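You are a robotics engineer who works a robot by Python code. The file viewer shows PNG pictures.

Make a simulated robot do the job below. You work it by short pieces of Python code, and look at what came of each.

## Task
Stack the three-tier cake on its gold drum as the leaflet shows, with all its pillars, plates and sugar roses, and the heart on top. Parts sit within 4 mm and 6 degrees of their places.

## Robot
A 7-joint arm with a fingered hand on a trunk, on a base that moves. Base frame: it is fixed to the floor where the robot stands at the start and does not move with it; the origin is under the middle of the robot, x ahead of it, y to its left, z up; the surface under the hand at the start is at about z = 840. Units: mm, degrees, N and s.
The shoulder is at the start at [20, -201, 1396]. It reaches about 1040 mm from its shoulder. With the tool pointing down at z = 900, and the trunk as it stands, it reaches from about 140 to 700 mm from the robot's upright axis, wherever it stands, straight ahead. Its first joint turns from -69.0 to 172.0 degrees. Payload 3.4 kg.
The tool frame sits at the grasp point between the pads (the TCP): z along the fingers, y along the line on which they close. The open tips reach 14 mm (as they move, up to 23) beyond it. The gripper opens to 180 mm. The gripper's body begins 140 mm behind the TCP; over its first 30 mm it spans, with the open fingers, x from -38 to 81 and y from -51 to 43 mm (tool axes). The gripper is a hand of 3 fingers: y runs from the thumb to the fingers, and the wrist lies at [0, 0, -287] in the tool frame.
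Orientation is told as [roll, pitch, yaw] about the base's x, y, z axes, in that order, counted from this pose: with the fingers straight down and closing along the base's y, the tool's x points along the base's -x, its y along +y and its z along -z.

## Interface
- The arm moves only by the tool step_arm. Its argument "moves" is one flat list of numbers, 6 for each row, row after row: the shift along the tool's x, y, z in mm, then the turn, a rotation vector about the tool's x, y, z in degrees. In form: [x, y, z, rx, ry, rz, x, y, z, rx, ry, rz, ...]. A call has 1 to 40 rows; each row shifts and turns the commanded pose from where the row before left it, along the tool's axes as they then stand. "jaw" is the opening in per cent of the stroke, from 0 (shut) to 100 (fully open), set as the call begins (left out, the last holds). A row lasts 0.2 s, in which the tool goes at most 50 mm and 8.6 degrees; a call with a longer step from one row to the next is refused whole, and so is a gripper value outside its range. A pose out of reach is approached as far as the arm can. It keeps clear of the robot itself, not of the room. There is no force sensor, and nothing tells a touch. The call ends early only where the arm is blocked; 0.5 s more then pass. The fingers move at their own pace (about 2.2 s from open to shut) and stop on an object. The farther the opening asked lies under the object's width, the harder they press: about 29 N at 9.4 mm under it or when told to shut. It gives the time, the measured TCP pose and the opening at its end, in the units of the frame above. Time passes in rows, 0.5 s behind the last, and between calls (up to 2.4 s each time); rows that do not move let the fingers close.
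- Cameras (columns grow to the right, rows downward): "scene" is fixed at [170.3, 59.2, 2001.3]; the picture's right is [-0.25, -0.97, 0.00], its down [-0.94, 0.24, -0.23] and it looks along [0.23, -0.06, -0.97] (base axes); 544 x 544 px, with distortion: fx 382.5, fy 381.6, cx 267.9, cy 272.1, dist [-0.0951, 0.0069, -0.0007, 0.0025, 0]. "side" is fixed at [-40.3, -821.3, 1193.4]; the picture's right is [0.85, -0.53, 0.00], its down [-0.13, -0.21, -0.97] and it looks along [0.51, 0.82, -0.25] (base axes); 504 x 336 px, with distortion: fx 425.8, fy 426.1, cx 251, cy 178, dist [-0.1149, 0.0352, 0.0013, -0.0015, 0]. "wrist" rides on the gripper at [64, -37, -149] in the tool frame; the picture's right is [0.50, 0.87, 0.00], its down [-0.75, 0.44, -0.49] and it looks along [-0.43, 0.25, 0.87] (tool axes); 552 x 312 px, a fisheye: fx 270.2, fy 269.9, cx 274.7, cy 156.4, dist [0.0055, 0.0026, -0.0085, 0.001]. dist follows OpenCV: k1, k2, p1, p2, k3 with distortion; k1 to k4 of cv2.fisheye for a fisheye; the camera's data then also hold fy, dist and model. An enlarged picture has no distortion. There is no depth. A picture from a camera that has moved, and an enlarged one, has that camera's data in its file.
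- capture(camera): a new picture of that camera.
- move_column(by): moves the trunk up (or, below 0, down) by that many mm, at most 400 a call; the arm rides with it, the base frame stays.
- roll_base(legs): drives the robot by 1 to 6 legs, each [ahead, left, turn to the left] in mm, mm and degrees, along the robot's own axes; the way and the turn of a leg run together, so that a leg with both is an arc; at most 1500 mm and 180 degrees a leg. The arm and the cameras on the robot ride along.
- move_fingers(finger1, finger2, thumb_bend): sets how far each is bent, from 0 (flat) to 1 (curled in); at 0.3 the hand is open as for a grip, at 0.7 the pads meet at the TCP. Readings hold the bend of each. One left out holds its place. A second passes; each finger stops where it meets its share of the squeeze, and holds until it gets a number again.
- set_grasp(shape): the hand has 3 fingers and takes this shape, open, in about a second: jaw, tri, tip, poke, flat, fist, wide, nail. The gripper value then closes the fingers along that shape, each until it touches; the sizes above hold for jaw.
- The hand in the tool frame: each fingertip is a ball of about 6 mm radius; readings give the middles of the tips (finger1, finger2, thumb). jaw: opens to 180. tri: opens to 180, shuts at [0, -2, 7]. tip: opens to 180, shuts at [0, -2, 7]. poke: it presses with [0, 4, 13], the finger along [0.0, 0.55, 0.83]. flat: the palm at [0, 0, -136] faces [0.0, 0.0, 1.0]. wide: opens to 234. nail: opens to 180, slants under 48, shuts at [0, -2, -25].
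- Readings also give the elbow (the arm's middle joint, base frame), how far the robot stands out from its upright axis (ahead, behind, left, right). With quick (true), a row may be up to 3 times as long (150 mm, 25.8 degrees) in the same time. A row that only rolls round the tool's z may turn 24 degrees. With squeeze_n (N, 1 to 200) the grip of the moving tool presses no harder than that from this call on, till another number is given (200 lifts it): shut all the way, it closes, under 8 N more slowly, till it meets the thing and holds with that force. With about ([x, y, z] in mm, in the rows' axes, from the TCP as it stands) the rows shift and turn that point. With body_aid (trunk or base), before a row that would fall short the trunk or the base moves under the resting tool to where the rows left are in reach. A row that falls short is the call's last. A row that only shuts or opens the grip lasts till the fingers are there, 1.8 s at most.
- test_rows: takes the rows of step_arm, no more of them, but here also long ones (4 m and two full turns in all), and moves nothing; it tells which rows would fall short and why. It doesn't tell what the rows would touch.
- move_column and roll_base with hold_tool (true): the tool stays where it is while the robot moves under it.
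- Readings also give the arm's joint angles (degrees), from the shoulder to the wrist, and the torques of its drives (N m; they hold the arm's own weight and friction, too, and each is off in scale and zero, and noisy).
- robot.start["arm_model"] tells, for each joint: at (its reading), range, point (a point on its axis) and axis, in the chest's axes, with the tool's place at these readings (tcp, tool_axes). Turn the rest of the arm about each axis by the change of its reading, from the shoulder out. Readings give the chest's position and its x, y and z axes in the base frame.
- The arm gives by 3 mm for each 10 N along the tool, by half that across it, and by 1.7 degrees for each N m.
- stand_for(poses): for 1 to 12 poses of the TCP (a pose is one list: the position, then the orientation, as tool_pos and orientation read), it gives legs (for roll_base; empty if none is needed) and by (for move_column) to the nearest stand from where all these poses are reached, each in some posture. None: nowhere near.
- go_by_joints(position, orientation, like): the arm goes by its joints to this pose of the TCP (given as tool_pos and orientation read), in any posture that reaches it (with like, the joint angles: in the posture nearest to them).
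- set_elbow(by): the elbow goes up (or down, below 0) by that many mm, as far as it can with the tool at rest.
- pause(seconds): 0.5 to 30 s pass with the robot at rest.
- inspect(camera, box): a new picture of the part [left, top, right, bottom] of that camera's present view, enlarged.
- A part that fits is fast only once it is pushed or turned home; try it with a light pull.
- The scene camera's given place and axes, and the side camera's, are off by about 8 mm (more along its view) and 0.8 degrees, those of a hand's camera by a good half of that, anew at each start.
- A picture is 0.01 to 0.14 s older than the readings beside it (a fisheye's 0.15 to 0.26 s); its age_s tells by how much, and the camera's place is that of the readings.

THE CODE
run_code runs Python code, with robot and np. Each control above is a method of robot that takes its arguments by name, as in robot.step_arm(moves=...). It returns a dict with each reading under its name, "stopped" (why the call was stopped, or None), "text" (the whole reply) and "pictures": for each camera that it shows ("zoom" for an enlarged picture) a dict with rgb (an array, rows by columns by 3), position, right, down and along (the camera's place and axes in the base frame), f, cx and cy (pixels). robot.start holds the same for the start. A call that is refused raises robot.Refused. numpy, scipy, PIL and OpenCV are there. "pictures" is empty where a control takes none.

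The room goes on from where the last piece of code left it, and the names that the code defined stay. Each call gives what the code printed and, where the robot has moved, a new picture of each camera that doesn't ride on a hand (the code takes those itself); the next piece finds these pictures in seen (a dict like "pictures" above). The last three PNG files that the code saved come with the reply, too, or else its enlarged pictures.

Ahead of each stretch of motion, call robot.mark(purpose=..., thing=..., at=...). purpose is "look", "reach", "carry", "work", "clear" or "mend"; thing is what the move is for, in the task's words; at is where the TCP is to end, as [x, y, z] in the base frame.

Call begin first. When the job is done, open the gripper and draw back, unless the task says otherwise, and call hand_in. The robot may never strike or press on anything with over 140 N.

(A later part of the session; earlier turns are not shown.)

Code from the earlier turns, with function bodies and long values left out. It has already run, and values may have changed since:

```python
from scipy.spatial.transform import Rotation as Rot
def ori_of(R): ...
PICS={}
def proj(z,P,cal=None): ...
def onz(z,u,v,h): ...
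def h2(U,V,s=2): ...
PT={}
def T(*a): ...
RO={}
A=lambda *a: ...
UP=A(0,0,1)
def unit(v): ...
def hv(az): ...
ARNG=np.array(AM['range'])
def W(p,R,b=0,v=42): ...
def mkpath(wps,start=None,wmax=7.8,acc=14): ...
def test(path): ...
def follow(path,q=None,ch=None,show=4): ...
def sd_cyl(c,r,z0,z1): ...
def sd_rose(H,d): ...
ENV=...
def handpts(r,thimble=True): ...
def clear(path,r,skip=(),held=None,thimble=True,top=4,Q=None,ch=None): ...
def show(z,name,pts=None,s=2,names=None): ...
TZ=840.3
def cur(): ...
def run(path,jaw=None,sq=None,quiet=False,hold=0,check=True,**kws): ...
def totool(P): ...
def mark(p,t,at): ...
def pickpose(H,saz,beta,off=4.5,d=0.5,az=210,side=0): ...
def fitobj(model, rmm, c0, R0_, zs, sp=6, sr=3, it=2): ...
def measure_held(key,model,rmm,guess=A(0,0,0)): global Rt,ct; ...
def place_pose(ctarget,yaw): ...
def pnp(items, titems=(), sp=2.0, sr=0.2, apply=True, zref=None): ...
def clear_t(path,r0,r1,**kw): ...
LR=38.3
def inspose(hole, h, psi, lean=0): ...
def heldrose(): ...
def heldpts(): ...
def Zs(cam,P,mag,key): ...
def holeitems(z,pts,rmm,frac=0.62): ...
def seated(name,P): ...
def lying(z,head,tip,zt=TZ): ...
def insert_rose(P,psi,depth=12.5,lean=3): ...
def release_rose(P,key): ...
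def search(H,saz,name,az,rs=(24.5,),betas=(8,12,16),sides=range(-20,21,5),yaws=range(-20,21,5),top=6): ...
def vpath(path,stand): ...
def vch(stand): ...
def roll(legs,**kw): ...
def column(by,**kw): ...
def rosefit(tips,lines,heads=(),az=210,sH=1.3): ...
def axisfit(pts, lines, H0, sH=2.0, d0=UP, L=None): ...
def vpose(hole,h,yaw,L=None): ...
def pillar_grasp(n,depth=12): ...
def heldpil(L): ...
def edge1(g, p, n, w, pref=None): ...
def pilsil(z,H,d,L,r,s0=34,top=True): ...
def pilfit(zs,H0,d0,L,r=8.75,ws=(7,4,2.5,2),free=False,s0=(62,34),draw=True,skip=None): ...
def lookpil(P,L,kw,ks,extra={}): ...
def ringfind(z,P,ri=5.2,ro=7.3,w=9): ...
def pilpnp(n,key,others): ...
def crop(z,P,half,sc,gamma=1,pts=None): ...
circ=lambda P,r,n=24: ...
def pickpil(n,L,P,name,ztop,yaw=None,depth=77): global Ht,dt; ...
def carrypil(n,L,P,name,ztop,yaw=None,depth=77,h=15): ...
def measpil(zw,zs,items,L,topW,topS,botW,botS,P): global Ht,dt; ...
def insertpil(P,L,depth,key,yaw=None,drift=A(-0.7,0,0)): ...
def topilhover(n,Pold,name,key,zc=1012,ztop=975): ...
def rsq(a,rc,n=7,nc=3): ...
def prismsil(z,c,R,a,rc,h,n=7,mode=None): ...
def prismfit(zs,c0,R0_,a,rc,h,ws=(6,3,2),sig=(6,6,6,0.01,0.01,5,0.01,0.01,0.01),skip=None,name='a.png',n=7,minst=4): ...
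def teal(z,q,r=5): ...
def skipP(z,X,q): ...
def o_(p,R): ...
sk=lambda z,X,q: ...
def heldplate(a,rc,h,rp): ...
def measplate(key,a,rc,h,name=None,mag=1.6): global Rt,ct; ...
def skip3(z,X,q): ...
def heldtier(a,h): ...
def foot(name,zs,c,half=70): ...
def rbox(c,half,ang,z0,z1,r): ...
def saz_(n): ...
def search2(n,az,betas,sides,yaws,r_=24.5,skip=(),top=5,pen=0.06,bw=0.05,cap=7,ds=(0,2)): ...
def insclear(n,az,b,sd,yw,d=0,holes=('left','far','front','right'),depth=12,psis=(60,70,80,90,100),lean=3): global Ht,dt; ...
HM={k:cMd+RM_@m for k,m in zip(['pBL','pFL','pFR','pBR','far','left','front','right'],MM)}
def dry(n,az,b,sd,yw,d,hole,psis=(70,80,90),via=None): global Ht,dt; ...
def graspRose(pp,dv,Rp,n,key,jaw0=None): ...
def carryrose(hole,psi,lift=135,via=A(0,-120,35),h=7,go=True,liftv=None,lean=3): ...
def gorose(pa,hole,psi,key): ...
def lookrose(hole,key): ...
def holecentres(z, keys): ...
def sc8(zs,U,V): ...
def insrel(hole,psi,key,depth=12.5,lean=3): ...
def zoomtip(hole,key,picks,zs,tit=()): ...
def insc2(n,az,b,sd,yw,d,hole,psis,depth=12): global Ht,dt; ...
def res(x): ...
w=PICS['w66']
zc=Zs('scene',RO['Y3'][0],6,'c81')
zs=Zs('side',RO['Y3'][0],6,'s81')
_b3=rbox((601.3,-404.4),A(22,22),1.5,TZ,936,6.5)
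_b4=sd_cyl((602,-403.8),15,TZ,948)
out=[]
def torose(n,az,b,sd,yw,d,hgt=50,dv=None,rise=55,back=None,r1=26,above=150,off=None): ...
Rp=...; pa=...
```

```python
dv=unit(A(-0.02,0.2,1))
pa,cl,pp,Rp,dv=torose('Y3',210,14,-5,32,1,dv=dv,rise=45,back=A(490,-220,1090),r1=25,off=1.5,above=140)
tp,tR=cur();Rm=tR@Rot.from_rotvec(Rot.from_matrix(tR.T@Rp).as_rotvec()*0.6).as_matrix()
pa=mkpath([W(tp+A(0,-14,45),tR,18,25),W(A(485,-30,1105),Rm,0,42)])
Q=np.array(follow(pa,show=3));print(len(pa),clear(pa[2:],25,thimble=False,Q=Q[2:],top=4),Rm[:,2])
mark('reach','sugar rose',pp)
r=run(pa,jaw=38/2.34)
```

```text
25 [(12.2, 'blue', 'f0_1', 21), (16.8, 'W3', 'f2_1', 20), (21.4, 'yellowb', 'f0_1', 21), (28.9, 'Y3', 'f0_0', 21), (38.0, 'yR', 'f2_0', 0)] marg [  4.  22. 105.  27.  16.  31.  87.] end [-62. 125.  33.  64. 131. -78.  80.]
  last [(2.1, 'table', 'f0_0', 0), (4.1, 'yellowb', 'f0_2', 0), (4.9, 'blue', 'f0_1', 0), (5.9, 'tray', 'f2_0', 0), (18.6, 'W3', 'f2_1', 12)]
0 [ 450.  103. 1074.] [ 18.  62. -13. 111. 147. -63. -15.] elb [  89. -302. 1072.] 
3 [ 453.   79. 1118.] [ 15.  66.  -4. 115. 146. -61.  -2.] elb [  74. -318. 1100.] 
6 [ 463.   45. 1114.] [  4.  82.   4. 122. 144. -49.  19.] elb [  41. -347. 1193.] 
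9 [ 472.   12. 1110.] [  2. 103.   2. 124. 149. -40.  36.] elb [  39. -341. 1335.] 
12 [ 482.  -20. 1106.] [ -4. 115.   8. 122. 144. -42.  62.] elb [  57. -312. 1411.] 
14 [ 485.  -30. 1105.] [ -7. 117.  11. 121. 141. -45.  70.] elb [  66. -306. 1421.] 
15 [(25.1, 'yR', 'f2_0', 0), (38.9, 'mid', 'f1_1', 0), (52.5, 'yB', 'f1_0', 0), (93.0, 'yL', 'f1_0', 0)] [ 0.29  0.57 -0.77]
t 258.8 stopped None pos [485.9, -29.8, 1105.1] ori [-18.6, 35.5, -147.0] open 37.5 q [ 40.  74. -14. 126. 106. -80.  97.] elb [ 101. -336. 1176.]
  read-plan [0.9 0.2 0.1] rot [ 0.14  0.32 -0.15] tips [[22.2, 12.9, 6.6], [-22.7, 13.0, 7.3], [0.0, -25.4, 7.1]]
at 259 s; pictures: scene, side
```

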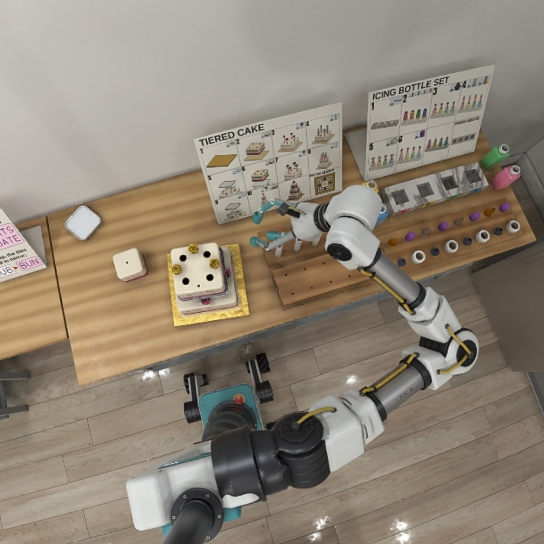

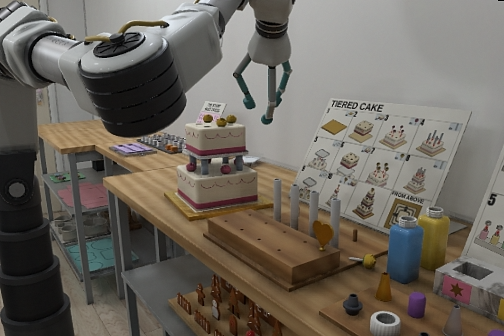

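```python
pa=mkpath([W(pp+dv*140,Rp,45,42),W(pp+dv*50,Rp,0,25)])
Q=np.array(follow(pa,show=2));print(len(pa),clear(pa,25,thimble=False,Q=Q,top=5),test(pa))
```

```text
0 [ 486.  -30. 1105.] [ 39.  75. -14. 124. 107. -79.  95.] elb [  97. -337. 1180.] 
2 [ 487.  -66. 1092.] [ 41.  75. -16. 120. 107. -84.  96.] elb [  98. -337. 1185.] 
4 [ 490. -138. 1066.] [ 47.  74. -22. 111. 104. -95.  99.] elb [ 111. -334. 1185.] 
6 [ 493. -212. 1039.] [  54.   71.  -30.   99.   98. -106.  101.] elb [ 136. -325. 1183.] 
8 [ 496. -286. 1012.] [  64.   66.  -41.   83.   90. -114.   99.] elb [ 173. -311. 1187.] 
10 [ 498. -328.  967.] [  68.   64.  -50.   71.   86. -112.   94.] elb [ 192. -301. 1187.] 
12 [ 499. -338.  922.] [  66.   63.  -55.   68.   87. -106.   91.] elb [ 192. -300. 1180.] 
13 [ 499. -340.  911.] [  66.   63.  -57.   67.   87. -105.   91.] elb [ 192. -299. 1179.] 
14 [(12.2, 'blue', 'f0_1', 13), (16.7, 'W3', 'f2_1', 12), (21.4, 'yellowb', 'f0_1', 13), (28.9, 'Y3', 'f0_0', 13), (38.1, 'block', 'f1_0', 13)] every row is in reach
at 259 s; pictures: scene, side
```

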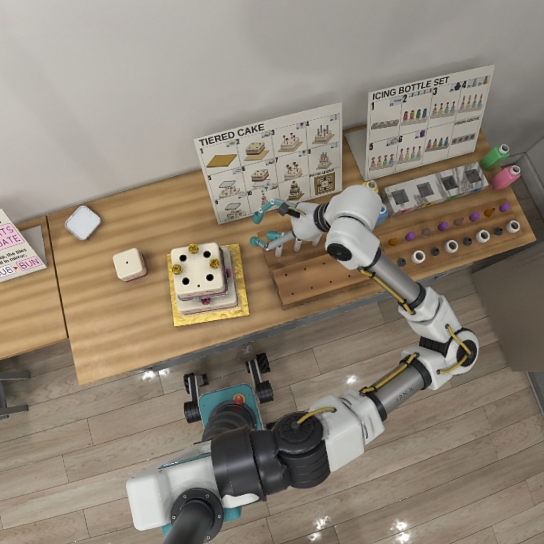

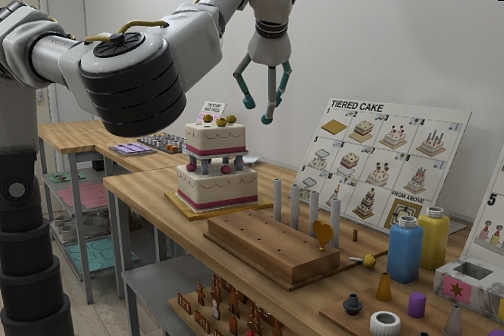

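```python
r=run(pa)
zw=Zs('wrist',RO['Y3'][0]+A(-10,15,0),1.7,'w82')
show(zw,'a.png',{'Y3':RO['Y3'][0],'t':RO['Y3'][0]+LR*RO['Y3'][1],**{k:PT[k] for k in ['hb3','hf3','hb2','hf2','W3','blkBR','trayBR']},'neck':A(522,-407.6,947.5)})
zs=Zs('side',RO['Y3'][0]+A(20,-10,40),3,'s82');tp,tR=cur();X,Rr,N=handpts(25,False);show(zs,'b.png',{str(i):tp+tR@X[i] for i in (0,7,15,23)})
```

```text
t 262.2 stopped None pos [498.6, -340.8, 911.3] ori [-11.3, -9.6, -177.5] open 36.9 q [  67.   65.  -57.   71.   88. -105.   93.] elb [ 184. -307. 1180.]
  read-plan [-0.58 -0.89  0.46] rot [-0.16  0.09  0.06] tips [[22.2, 12.9, 6.6], [-22.7, 13.0, 7.3], [0.0, -25.4, 7.1]]
at 262 s; pictures: scene, side, a.png, b.png
```

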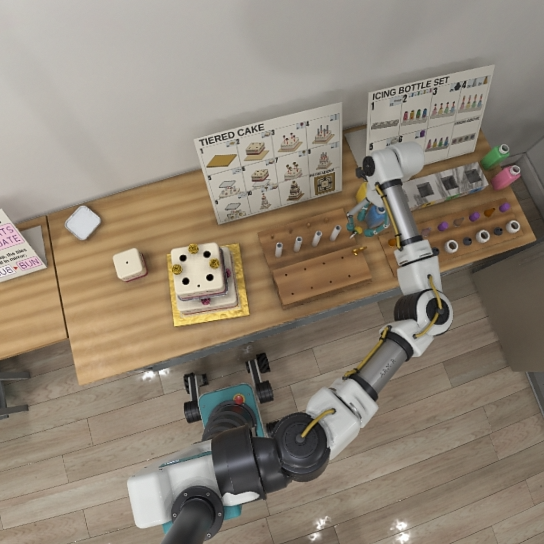

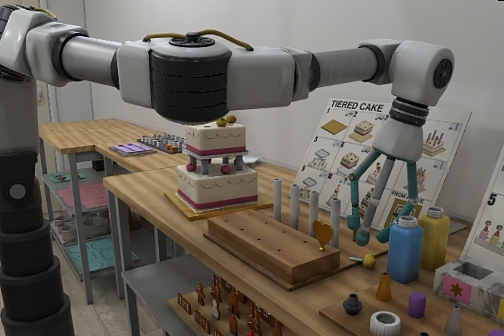

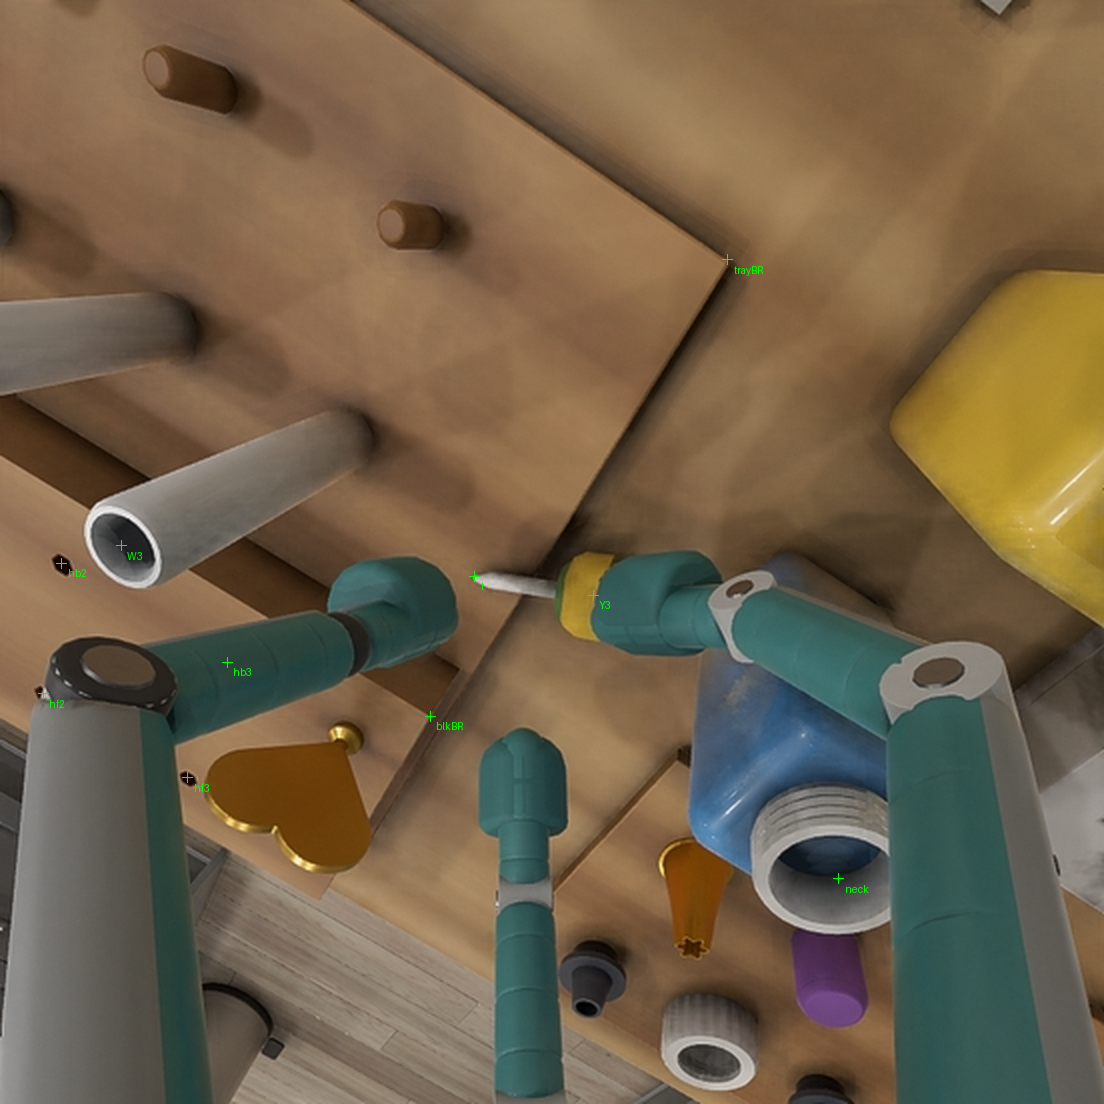

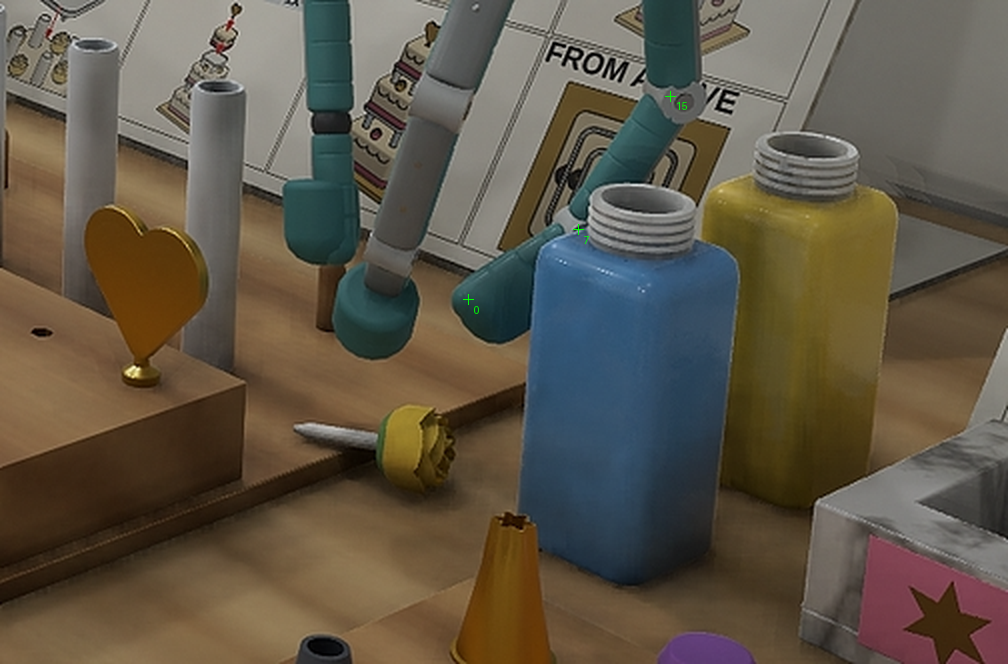

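```python
items=holeitems(zw,[PT[k] for k in ['hb2','hf3']],3.5)+[(zw,PT['trayBR'],*h2(728,260)),(zw,PT['blkBR'],*h2(432,716))]
u,v,s=ringfind(zw,PT['W3']);items.append((zw,PT['W3'],u,v))
pnp(items)
Zs('wrist',A(422,-308,905),6,'wH3')
print(cur()[0]-(pp+dv*50))
zw,zs=graspRose(pp,dv,Rp,'Y3','83')
```

```text
pnp fix [-0.05  0.29  0.   -0.11  0.01 -0.02] res px [0.1 0.5 0.1 0.6 0.2] pose [ 498.08 -340.34  911.73]
[-1.09 -0.42  0.89]
t 264.2 stopped None pos [499.8, -350.0, 861.9] ori [-11.4, -9.6, -177.5] open 36.9 q [  63.   63.  -58.   66.   86. -100.   89.] elb [ 192. -298. 1161.]
  read-plan [-0.36 -0.28  0.08] rot [-0.06  0.09  0.04] tips [[22.2, 12.9, 6.6], [-22.7, 13.0, 7.3], [0.0, -25.4, 7.1]]
grip: t 265.9 open 21.2 tips [[14.0, 9.3, 6.9], [-13.0, 8.1, 7.0], [-0.5, -17.0, 7.4]] pos [499.4, -351.3, 862.4] None
at 266 s; pictures: scene, side, a.png, b.png
```

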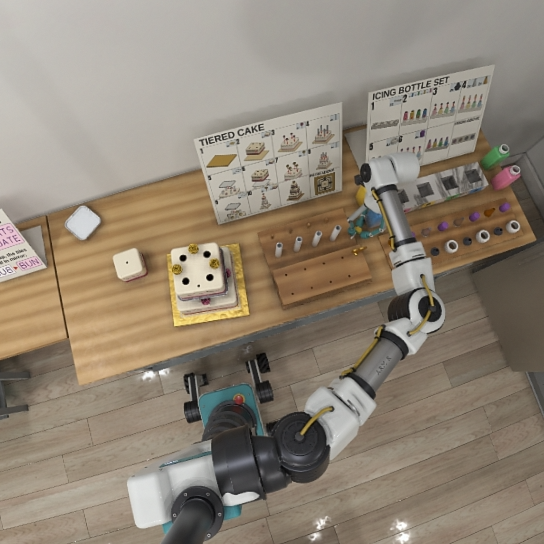

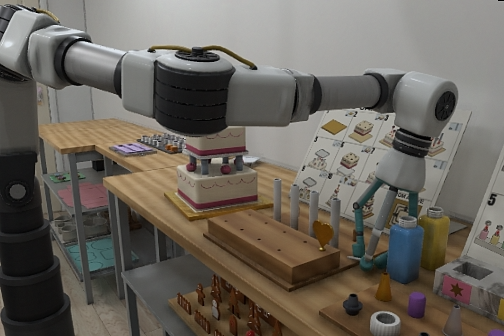

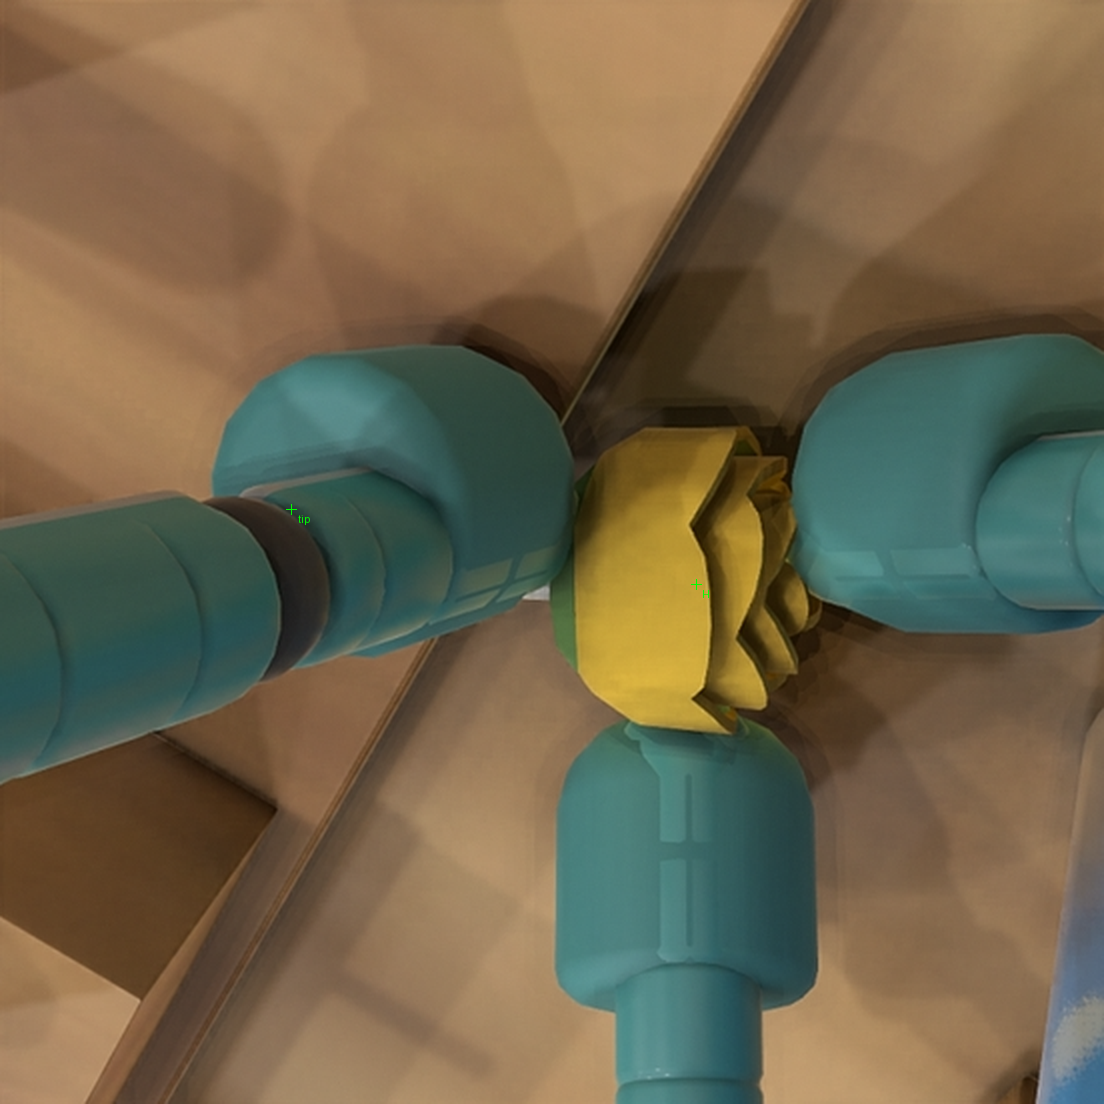

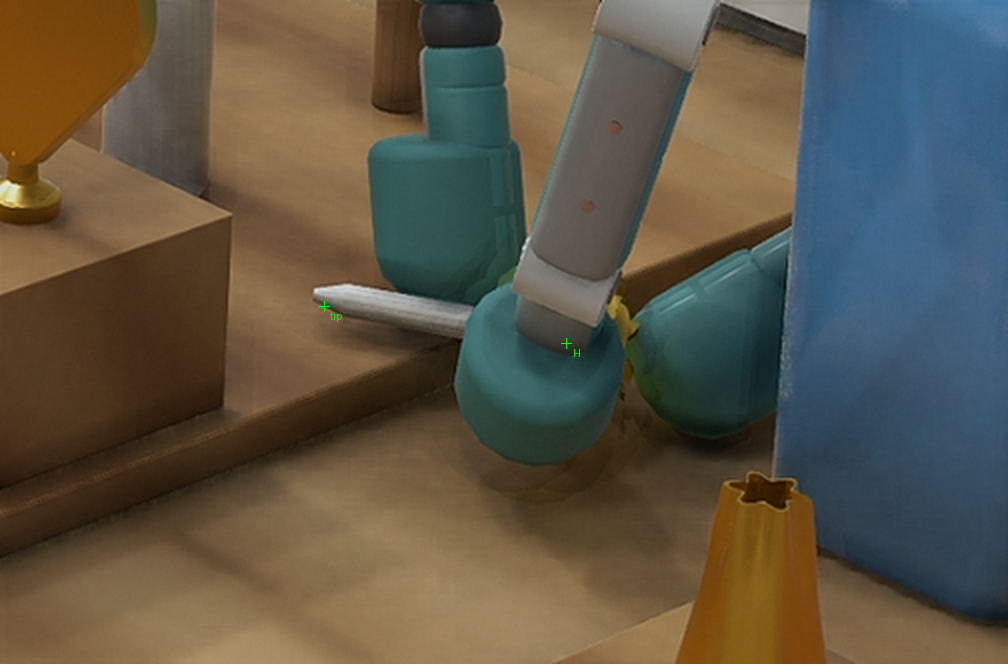

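```python
zc=Zs('scene',RO['Y3'][0]+RO['Y3'][1]*15,6,'c83');crop(zc,RO['Y3'][0]+RO['Y3'][1]*15,80,6,1,[((0,255,0),[RO['Y3'][0],RO['Y3'][0]+LR*RO['Y3'][1]])]).save('a.png')
print(proj(zc,RO['Y3'][0]+RO['Y3'][1]*15))
zz=Zs('wrist',RO['Y3'][0],6,'w83z');show(zz,'b.png')
```

```text
[268.52 272.9 ]
at 266 s; pictures: a.png, b.png
```

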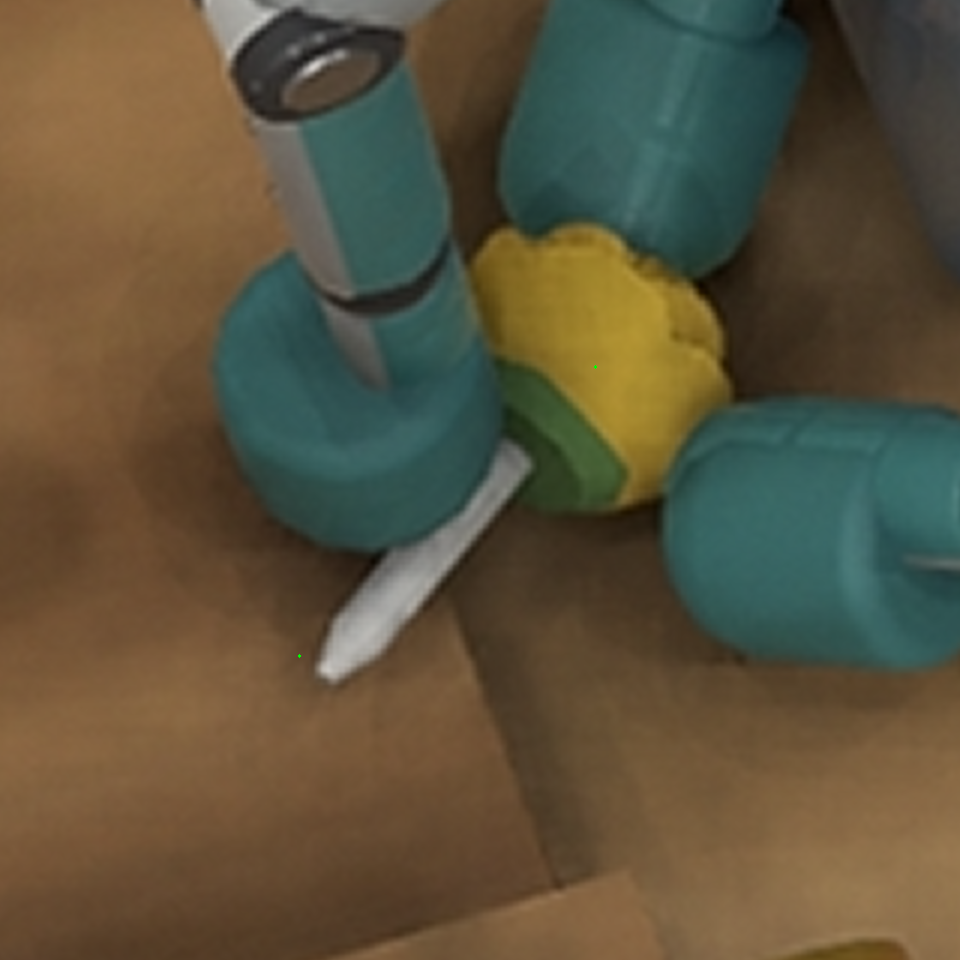

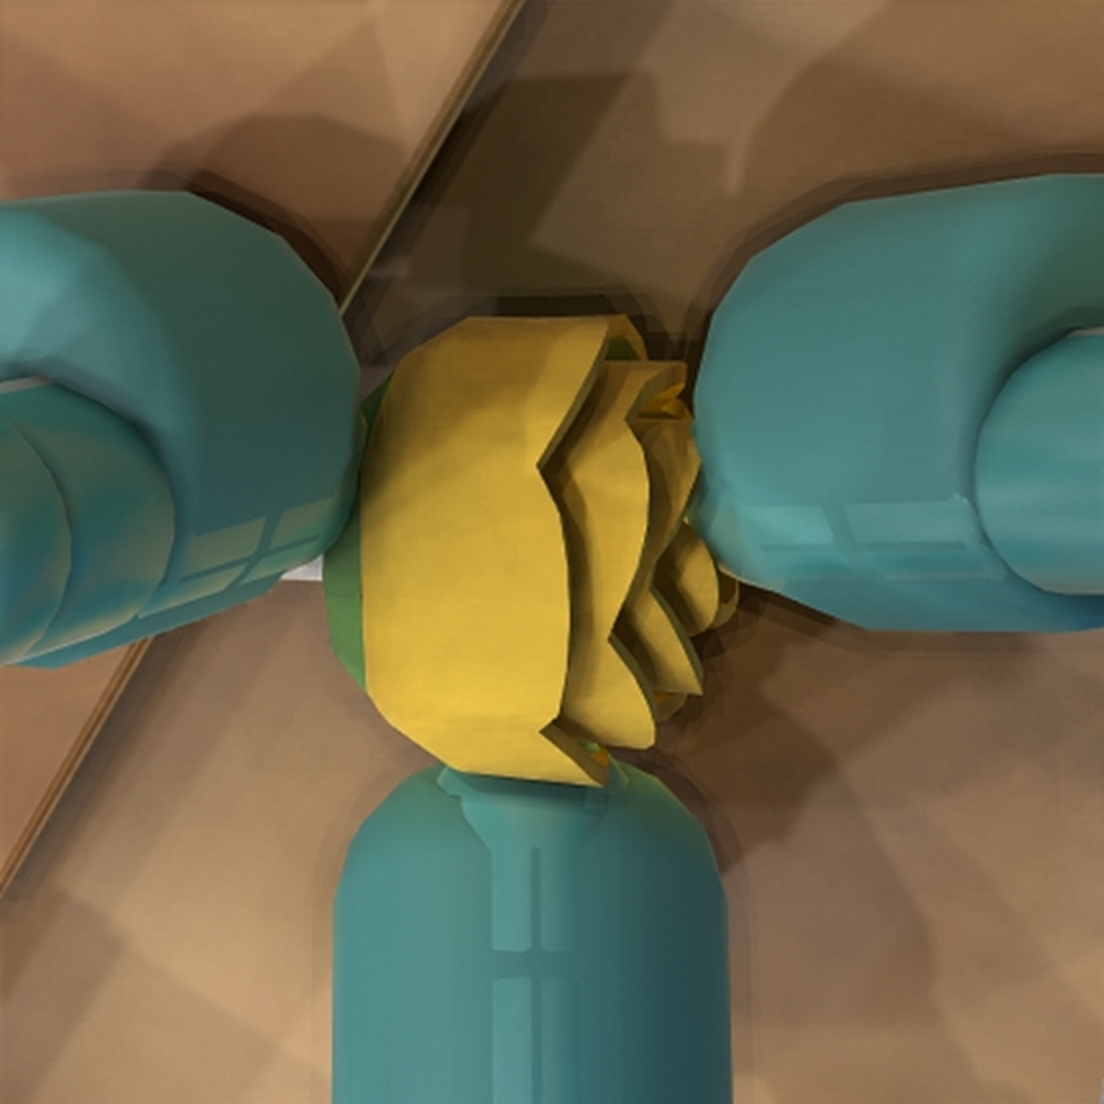

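```python
zb=Zs('wrist',RO['Y3'][0]+A(-10,25,0),1.5,'w83b')
items=holeitems(zb,[PT[k] for k in ['hb2']],3.5)
show(zb,'a.png',{k:PT[k] for k in ['hb3','hf3','hb2','hf2','W3','W2','blkBR','trayBR']})
cc=proj(zc,RO['Y3'][0]+RO['Y3'][1]*15);f2=lambda X,Y:tuple((cc-80+np.array([X,Y])/6+.5)*2-.5)
print(T(('c83',*f2(326,677)),('s83',315,295)))
```

```text
(array([ 478.56, -316.32,  854.13]), array([0.1, 0.1]))
at 266 s; pictures: a.png
```

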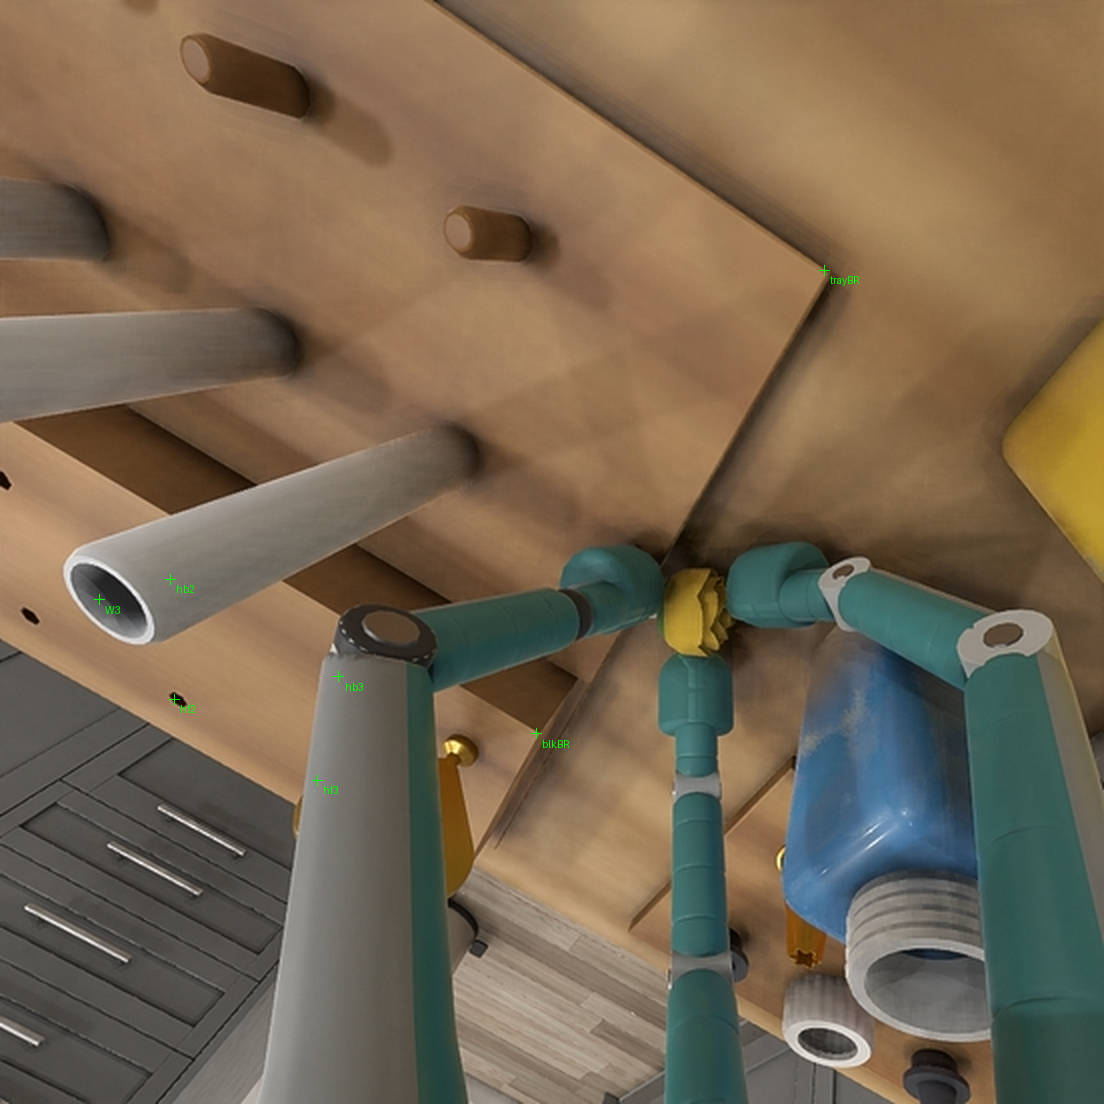

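```python
pnp([(zb,PT['trayBR'],*h2(828,271)),(zb,PT['blkBR'],*h2(539,733)),(zb,PT['W3'],*h2(109,598)),(zb,PT['hf2'],*h2(177.5,699)),(zb,PT['hf1'],*h2(30.5,616))])
zc['pose']=zs['pose']=cur()
tp,tR=cur();tipw=T(('c83',*f2(326,677)),('s83',315,295))[0]
H,d=axisfit([(zc,*f2(326,677),LR,0.7),(zs,315,295,LR,1.0),(zc,*f2(516,456),11.5,1.0),(zz,535,548,0,5)],[(zs,468,321,1.0),(zz,305,537,1.5)],totool(RO['Y3'][0]),sH=2,d0=unit(totool(tipw)-totool(RO['Y3'][0])))
Ht,dt=H,d;print('az',np.degrees(np.arctan2(d[1],d[0]))%360,'pitch',np.degrees(np.arcsin(d[2])))
ENV.pop('Y3')
for psi in (70,75,80):
    for lean in (3,6): print(psi,lean,[(dep,[c[:2] for c in clear([inspose(HM['front'],-dep,psi,lean)],(17,15,17),thimble=False,top=2)],[c[:2] for c in clear([inspose(HM['front'],-dep+2.5,psi,lean)],25,thimble=False,top=2)]) for dep in (11,)])
```

```text
pnp fix [-0.24  0.71  0.86  0.02 -0.09 -0.04] res px [0.2 0.4 0.1 0.3 0.4] pose [ 499.48 -349.01  862.88]
H [2.02 0.76 8.4 ] d [-51.89 -81.57  25.59] end [-17.85 -30.48  18.2 ] res [ 0.3 -0.4 -0.3  0.1 -0.9  0.6  1.   0.6  0.2  0.1 -0.1 -0.5 -0.3]
az 237.53918118574143 pitch 14.826144556750606
70 3 [(11, [(3.6, 'mid'), (6.7, 'yR')], [(2.6, 'mid'), (5.8, 'yR')])]
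70 6 [(11, [(4.2, 'mid'), (8.5, 'yR')], [(3.0, 'mid'), (7.8, 'yR')])]
75 3 [(11, [(2.9, 'mid'), (6.1, 'yR')], [(2.3, 'mid'), (6.7, 'yR')])]
75 6 [(11, [(3.6, 'mid'), (8.3, 'yR')], [(2.7, 'mid'), (8.9, 'yR')])]
80 3 [(11, [(2.0, 'mid'), (6.2, 'yR')], [(1.8, 'mid'), (7.8, 'yR')])]
80 6 [(11, [(2.9, 'mid'), (8.6, 'yR')], [(2.3, 'mid'), (10.4, 'yR')])]
at 266 s; pictures: none, as the robot has not moved
```

```python
psiF=76;leanF=5
pa,cl=carryrose('front',psiF,lift=135,liftv=dv,via=A(-10,-110,45),h=8,lean=leanF)
print(clear(pa[:4],17,held=heldrose(),thimble=False,top=4,skip=('table','tray')),test(pa))
if cl[0][0]>6:
    mark('carry','sugar rose',inspose(HM['front'],-11,psiF,leanF)[0])
    r=run(pa,hold=1)
    if r: zw,zs=lookrose('front','84')
```

```text
27 [(7.7, 'mid', 'held', 24), (9.2, 'blue', 'f0_1', 0), (17.7, 'yellowb', 'f0_2', 0), (22.0, 'W3', 'f2_1', 1), (25.1, 'yR', 'f1_1', 24)] marg [87. 43. 70.  4. 24.  7. 76.] end [ 79.  86. -77. 140. 135. -30. -17.]
[(4.0, 'blue', 'f0_1', 0), (8.6, 'yellowb', 'f0_2', 0), (22.0, 'W3', 'f2_1', 3), (29.1, 'block', 'held', 1)] every row is in reach
t 272.6 stopped None pos [409.1, 150.8, 1094.8] ori [66.7, 30.4, -26.1] open 0.0 q [ 68.  85. -67. 140. 131. -30. -14.] elb [  68. -348. 1234.]
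  read-plan [ 2.04 -1.88 -0.68] rot [-0.09  0.13  0.16] tips [[5.6, 2.9, 8.0], [-3.9, 3.0, 7.5], [0.4, -3.9, 6.8]]
at 273 s; pictures: scene, side, a.png, b.png
```

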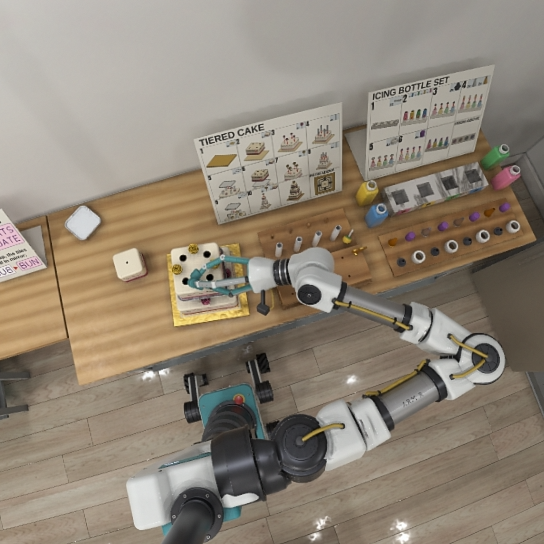

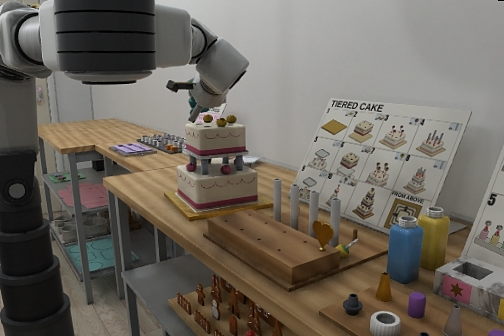

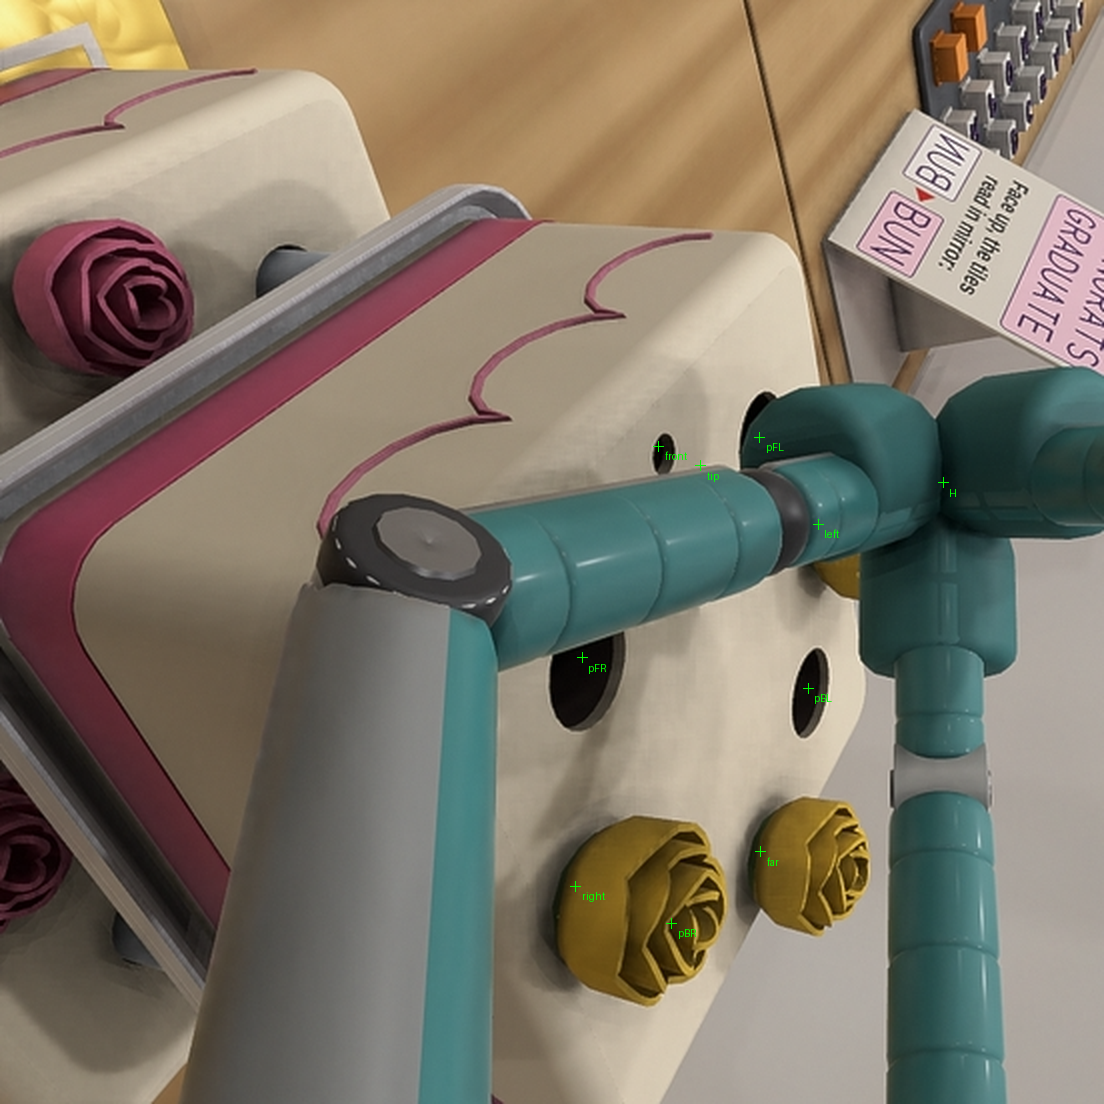

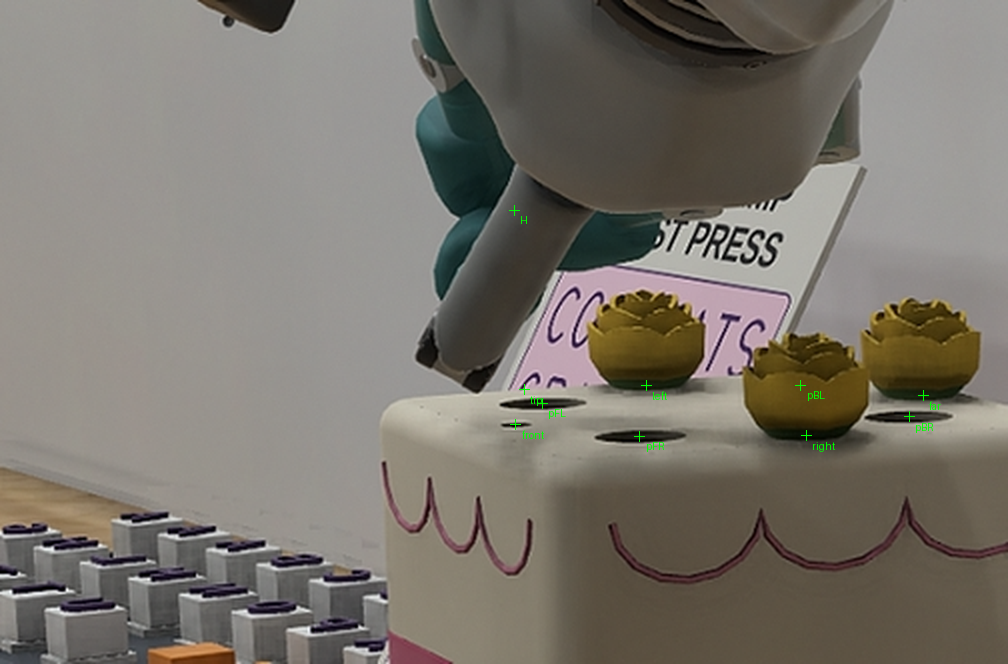

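```python
zc=Zs('scene',A(482,-292,860),6,'c85');show(zc,'a.png',{k:PT[k] for k in ['W2','W3','blkBR','hb3','trayBR']})
zs=Zs('side',A(482,-292,880),6,'s85');show(zs,'b.png',{k:PT[k] for k in ['W2','W3','blkBR','hb3','trayBR']})
```

```text
at 273 s; pictures: a.png, b.png
```

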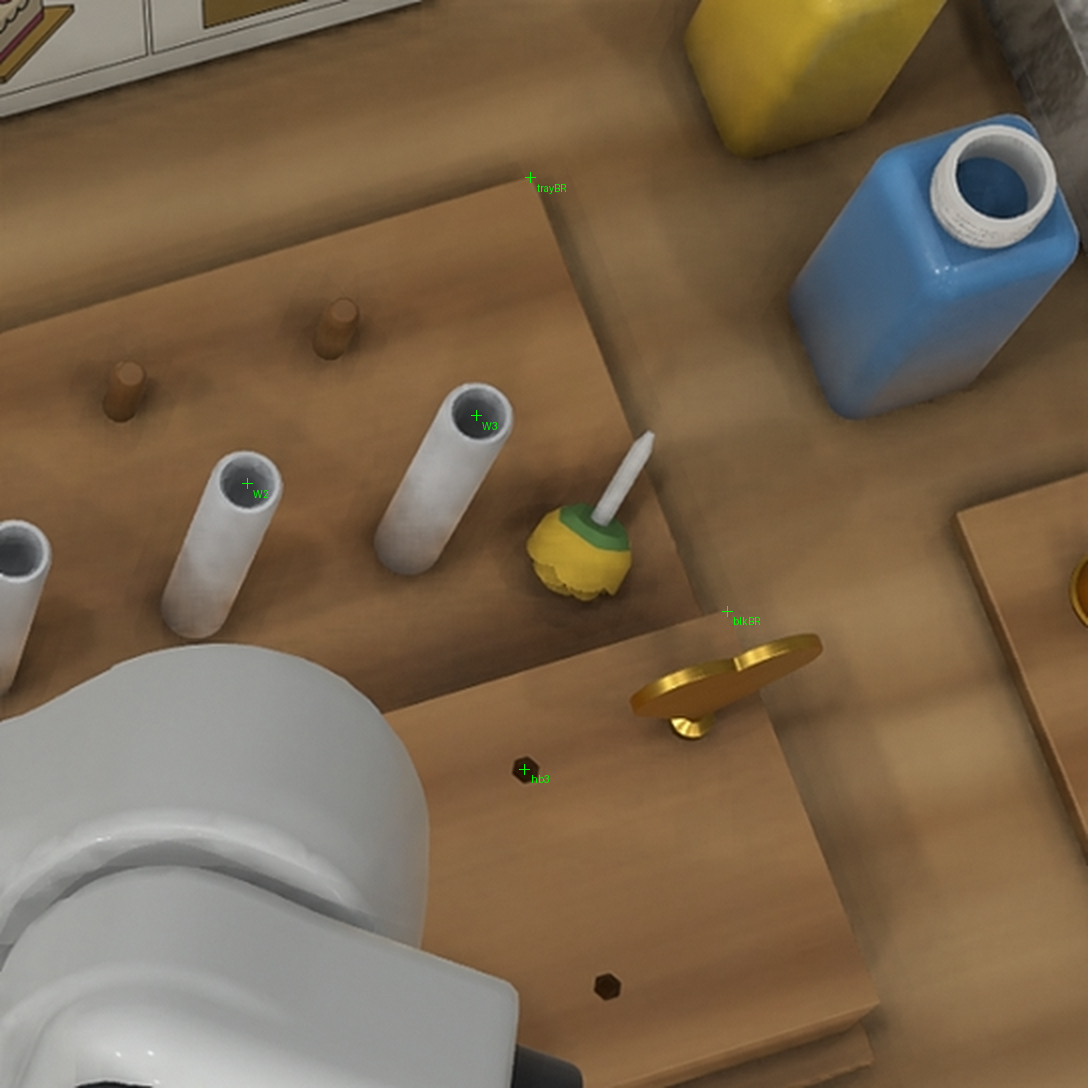

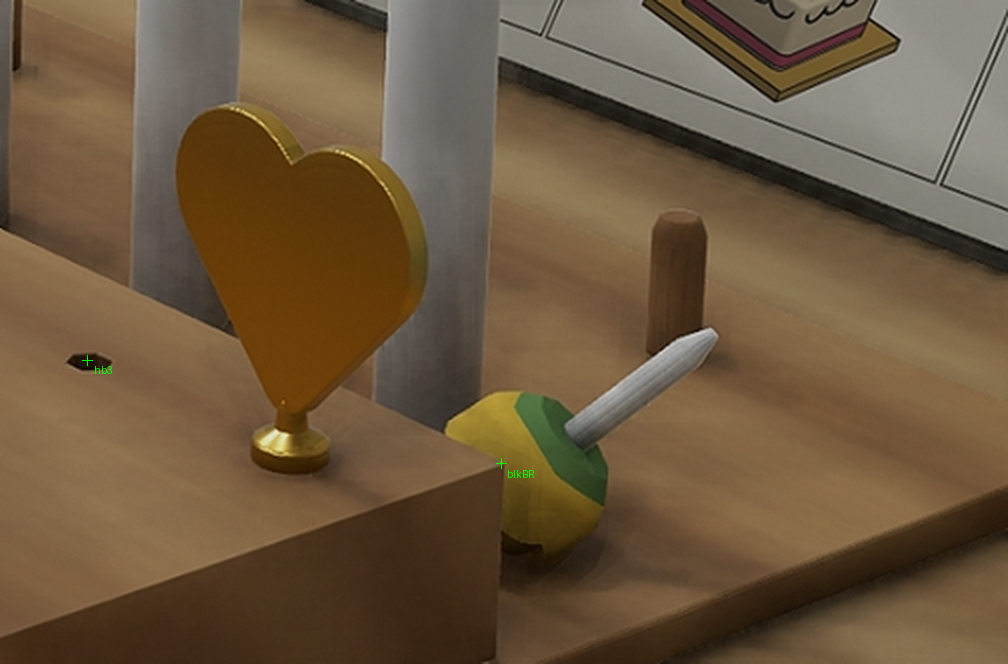

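```python
tip=T(('c85',650,435),('s85',712,334));base=T(('c85',601,519),('s85',577,435));hd=T(('c85',580,551),('s85',524,472));print(tip,base,hd)
d=unit(tip[0]-base[0]);H=tip[0]-LR*d;print(H,d,np.degrees(np.arcsin(d[2])),np.degrees(np.arctan2(d[1],d[0])))
RO['Y3']=(H,d);ENV['Y3']=sd_rose(H,d)
out=[]
for b in (0,4,8,12,16):
    for sd in range(-20,21,5):
        for yw in (-10,-5,0,5,10):
            pp,Rp=pickpose(H,saz_('Y3')+yw,b,off=3,d=0,az=210,side=sd)
            cl=sorted(clear([(pp+UP*s,Rp) for s in (0,15,30)],25,thimble=False,top=5,skip=('Y3',))+clear([(pp,Rp)],16,thimble=False,top=5,skip=('Y3',)))
            tb=min([c[0] for c in cl if c[1] in('table','tray')]+[9]);o=[c for c in cl if c[1] not in('table','tray')]
            if tb>0.8: out.append((round(min(o[0][0],7)+0.12*b-0.15*abs(yw)-0.02*abs(sd),2),b,sd,yw,round(np.degrees(np.arcsin((Rp.T@d)[2]))),tb,[c[:3] for c in o[:3]]))
for o in sorted(out,reverse=True)[:8]: print(o)
```

```text
(array([ 497.13, -321.64,  886.99]), array([0.3, 0.3])) (array([ 483.37, -307.93,  868.35]), array([0.1, 0.1])) (array([ 478.22, -302.05,  861.11]), array([0.1, 0.1]))
[ 477.55 -302.14  860.47] [ 0.51 -0.51  0.69] 43.81563161462225 -44.88411237632152
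(5.2, 0, -15, -10, -45, 1.2, [(7.0, 'block', 'f0_0'), (9.2, 'block', 'f0_1'), (10.3, 'W3', 'f0_2')])
(3.9, 0, -10, -10, -45, 3.0, [(5.6, 'block', 'f0_0'), (7.8, 'block', 'f0_1'), (15.3, 'W3', 'f0_2')])
(2.85, 0, -15, -5, -43, 1.2, [(3.9, 'block', 'f0_0'), (6.5, 'block', 'f0_1'), (13.9, 'W3', 'f0_2')])
(2.4, 0, -5, -10, -44, 4.9, [(4.0, 'block', 'f0_0'), (6.3, 'block', 'f0_1'), (21.4, 'W3', 'f0_2')])
(2.38, 4, -15, -10, -41, 2.2, [(3.7, 'block', 'f0_1'), (6.6, 'block', 'f0_1'), (14.8, 'W3', 'f0_2')])
(1.55, 0, -10, -5, -44, 3.0, [(2.5, 'block', 'f0_0'), (5.2, 'block', 'f0_1'), (19.1, 'W3', 'f0_2')])
(1.28, 4, -10, -10, -41, 4.1, [(2.5, 'block', 'f0_1'), (5.1, 'block', 'f0_1'), (19.5, 'W3', 'f0_2')])
(1.16, 8, -20, -10, -36, 1.4, [(2.1, 'block', 'f0_1'), (5.9, 'block', 'f0_1'), (17.6, 'W3', 'f0_2')])
at 273 s; pictures: none, as the robot has not moved
```

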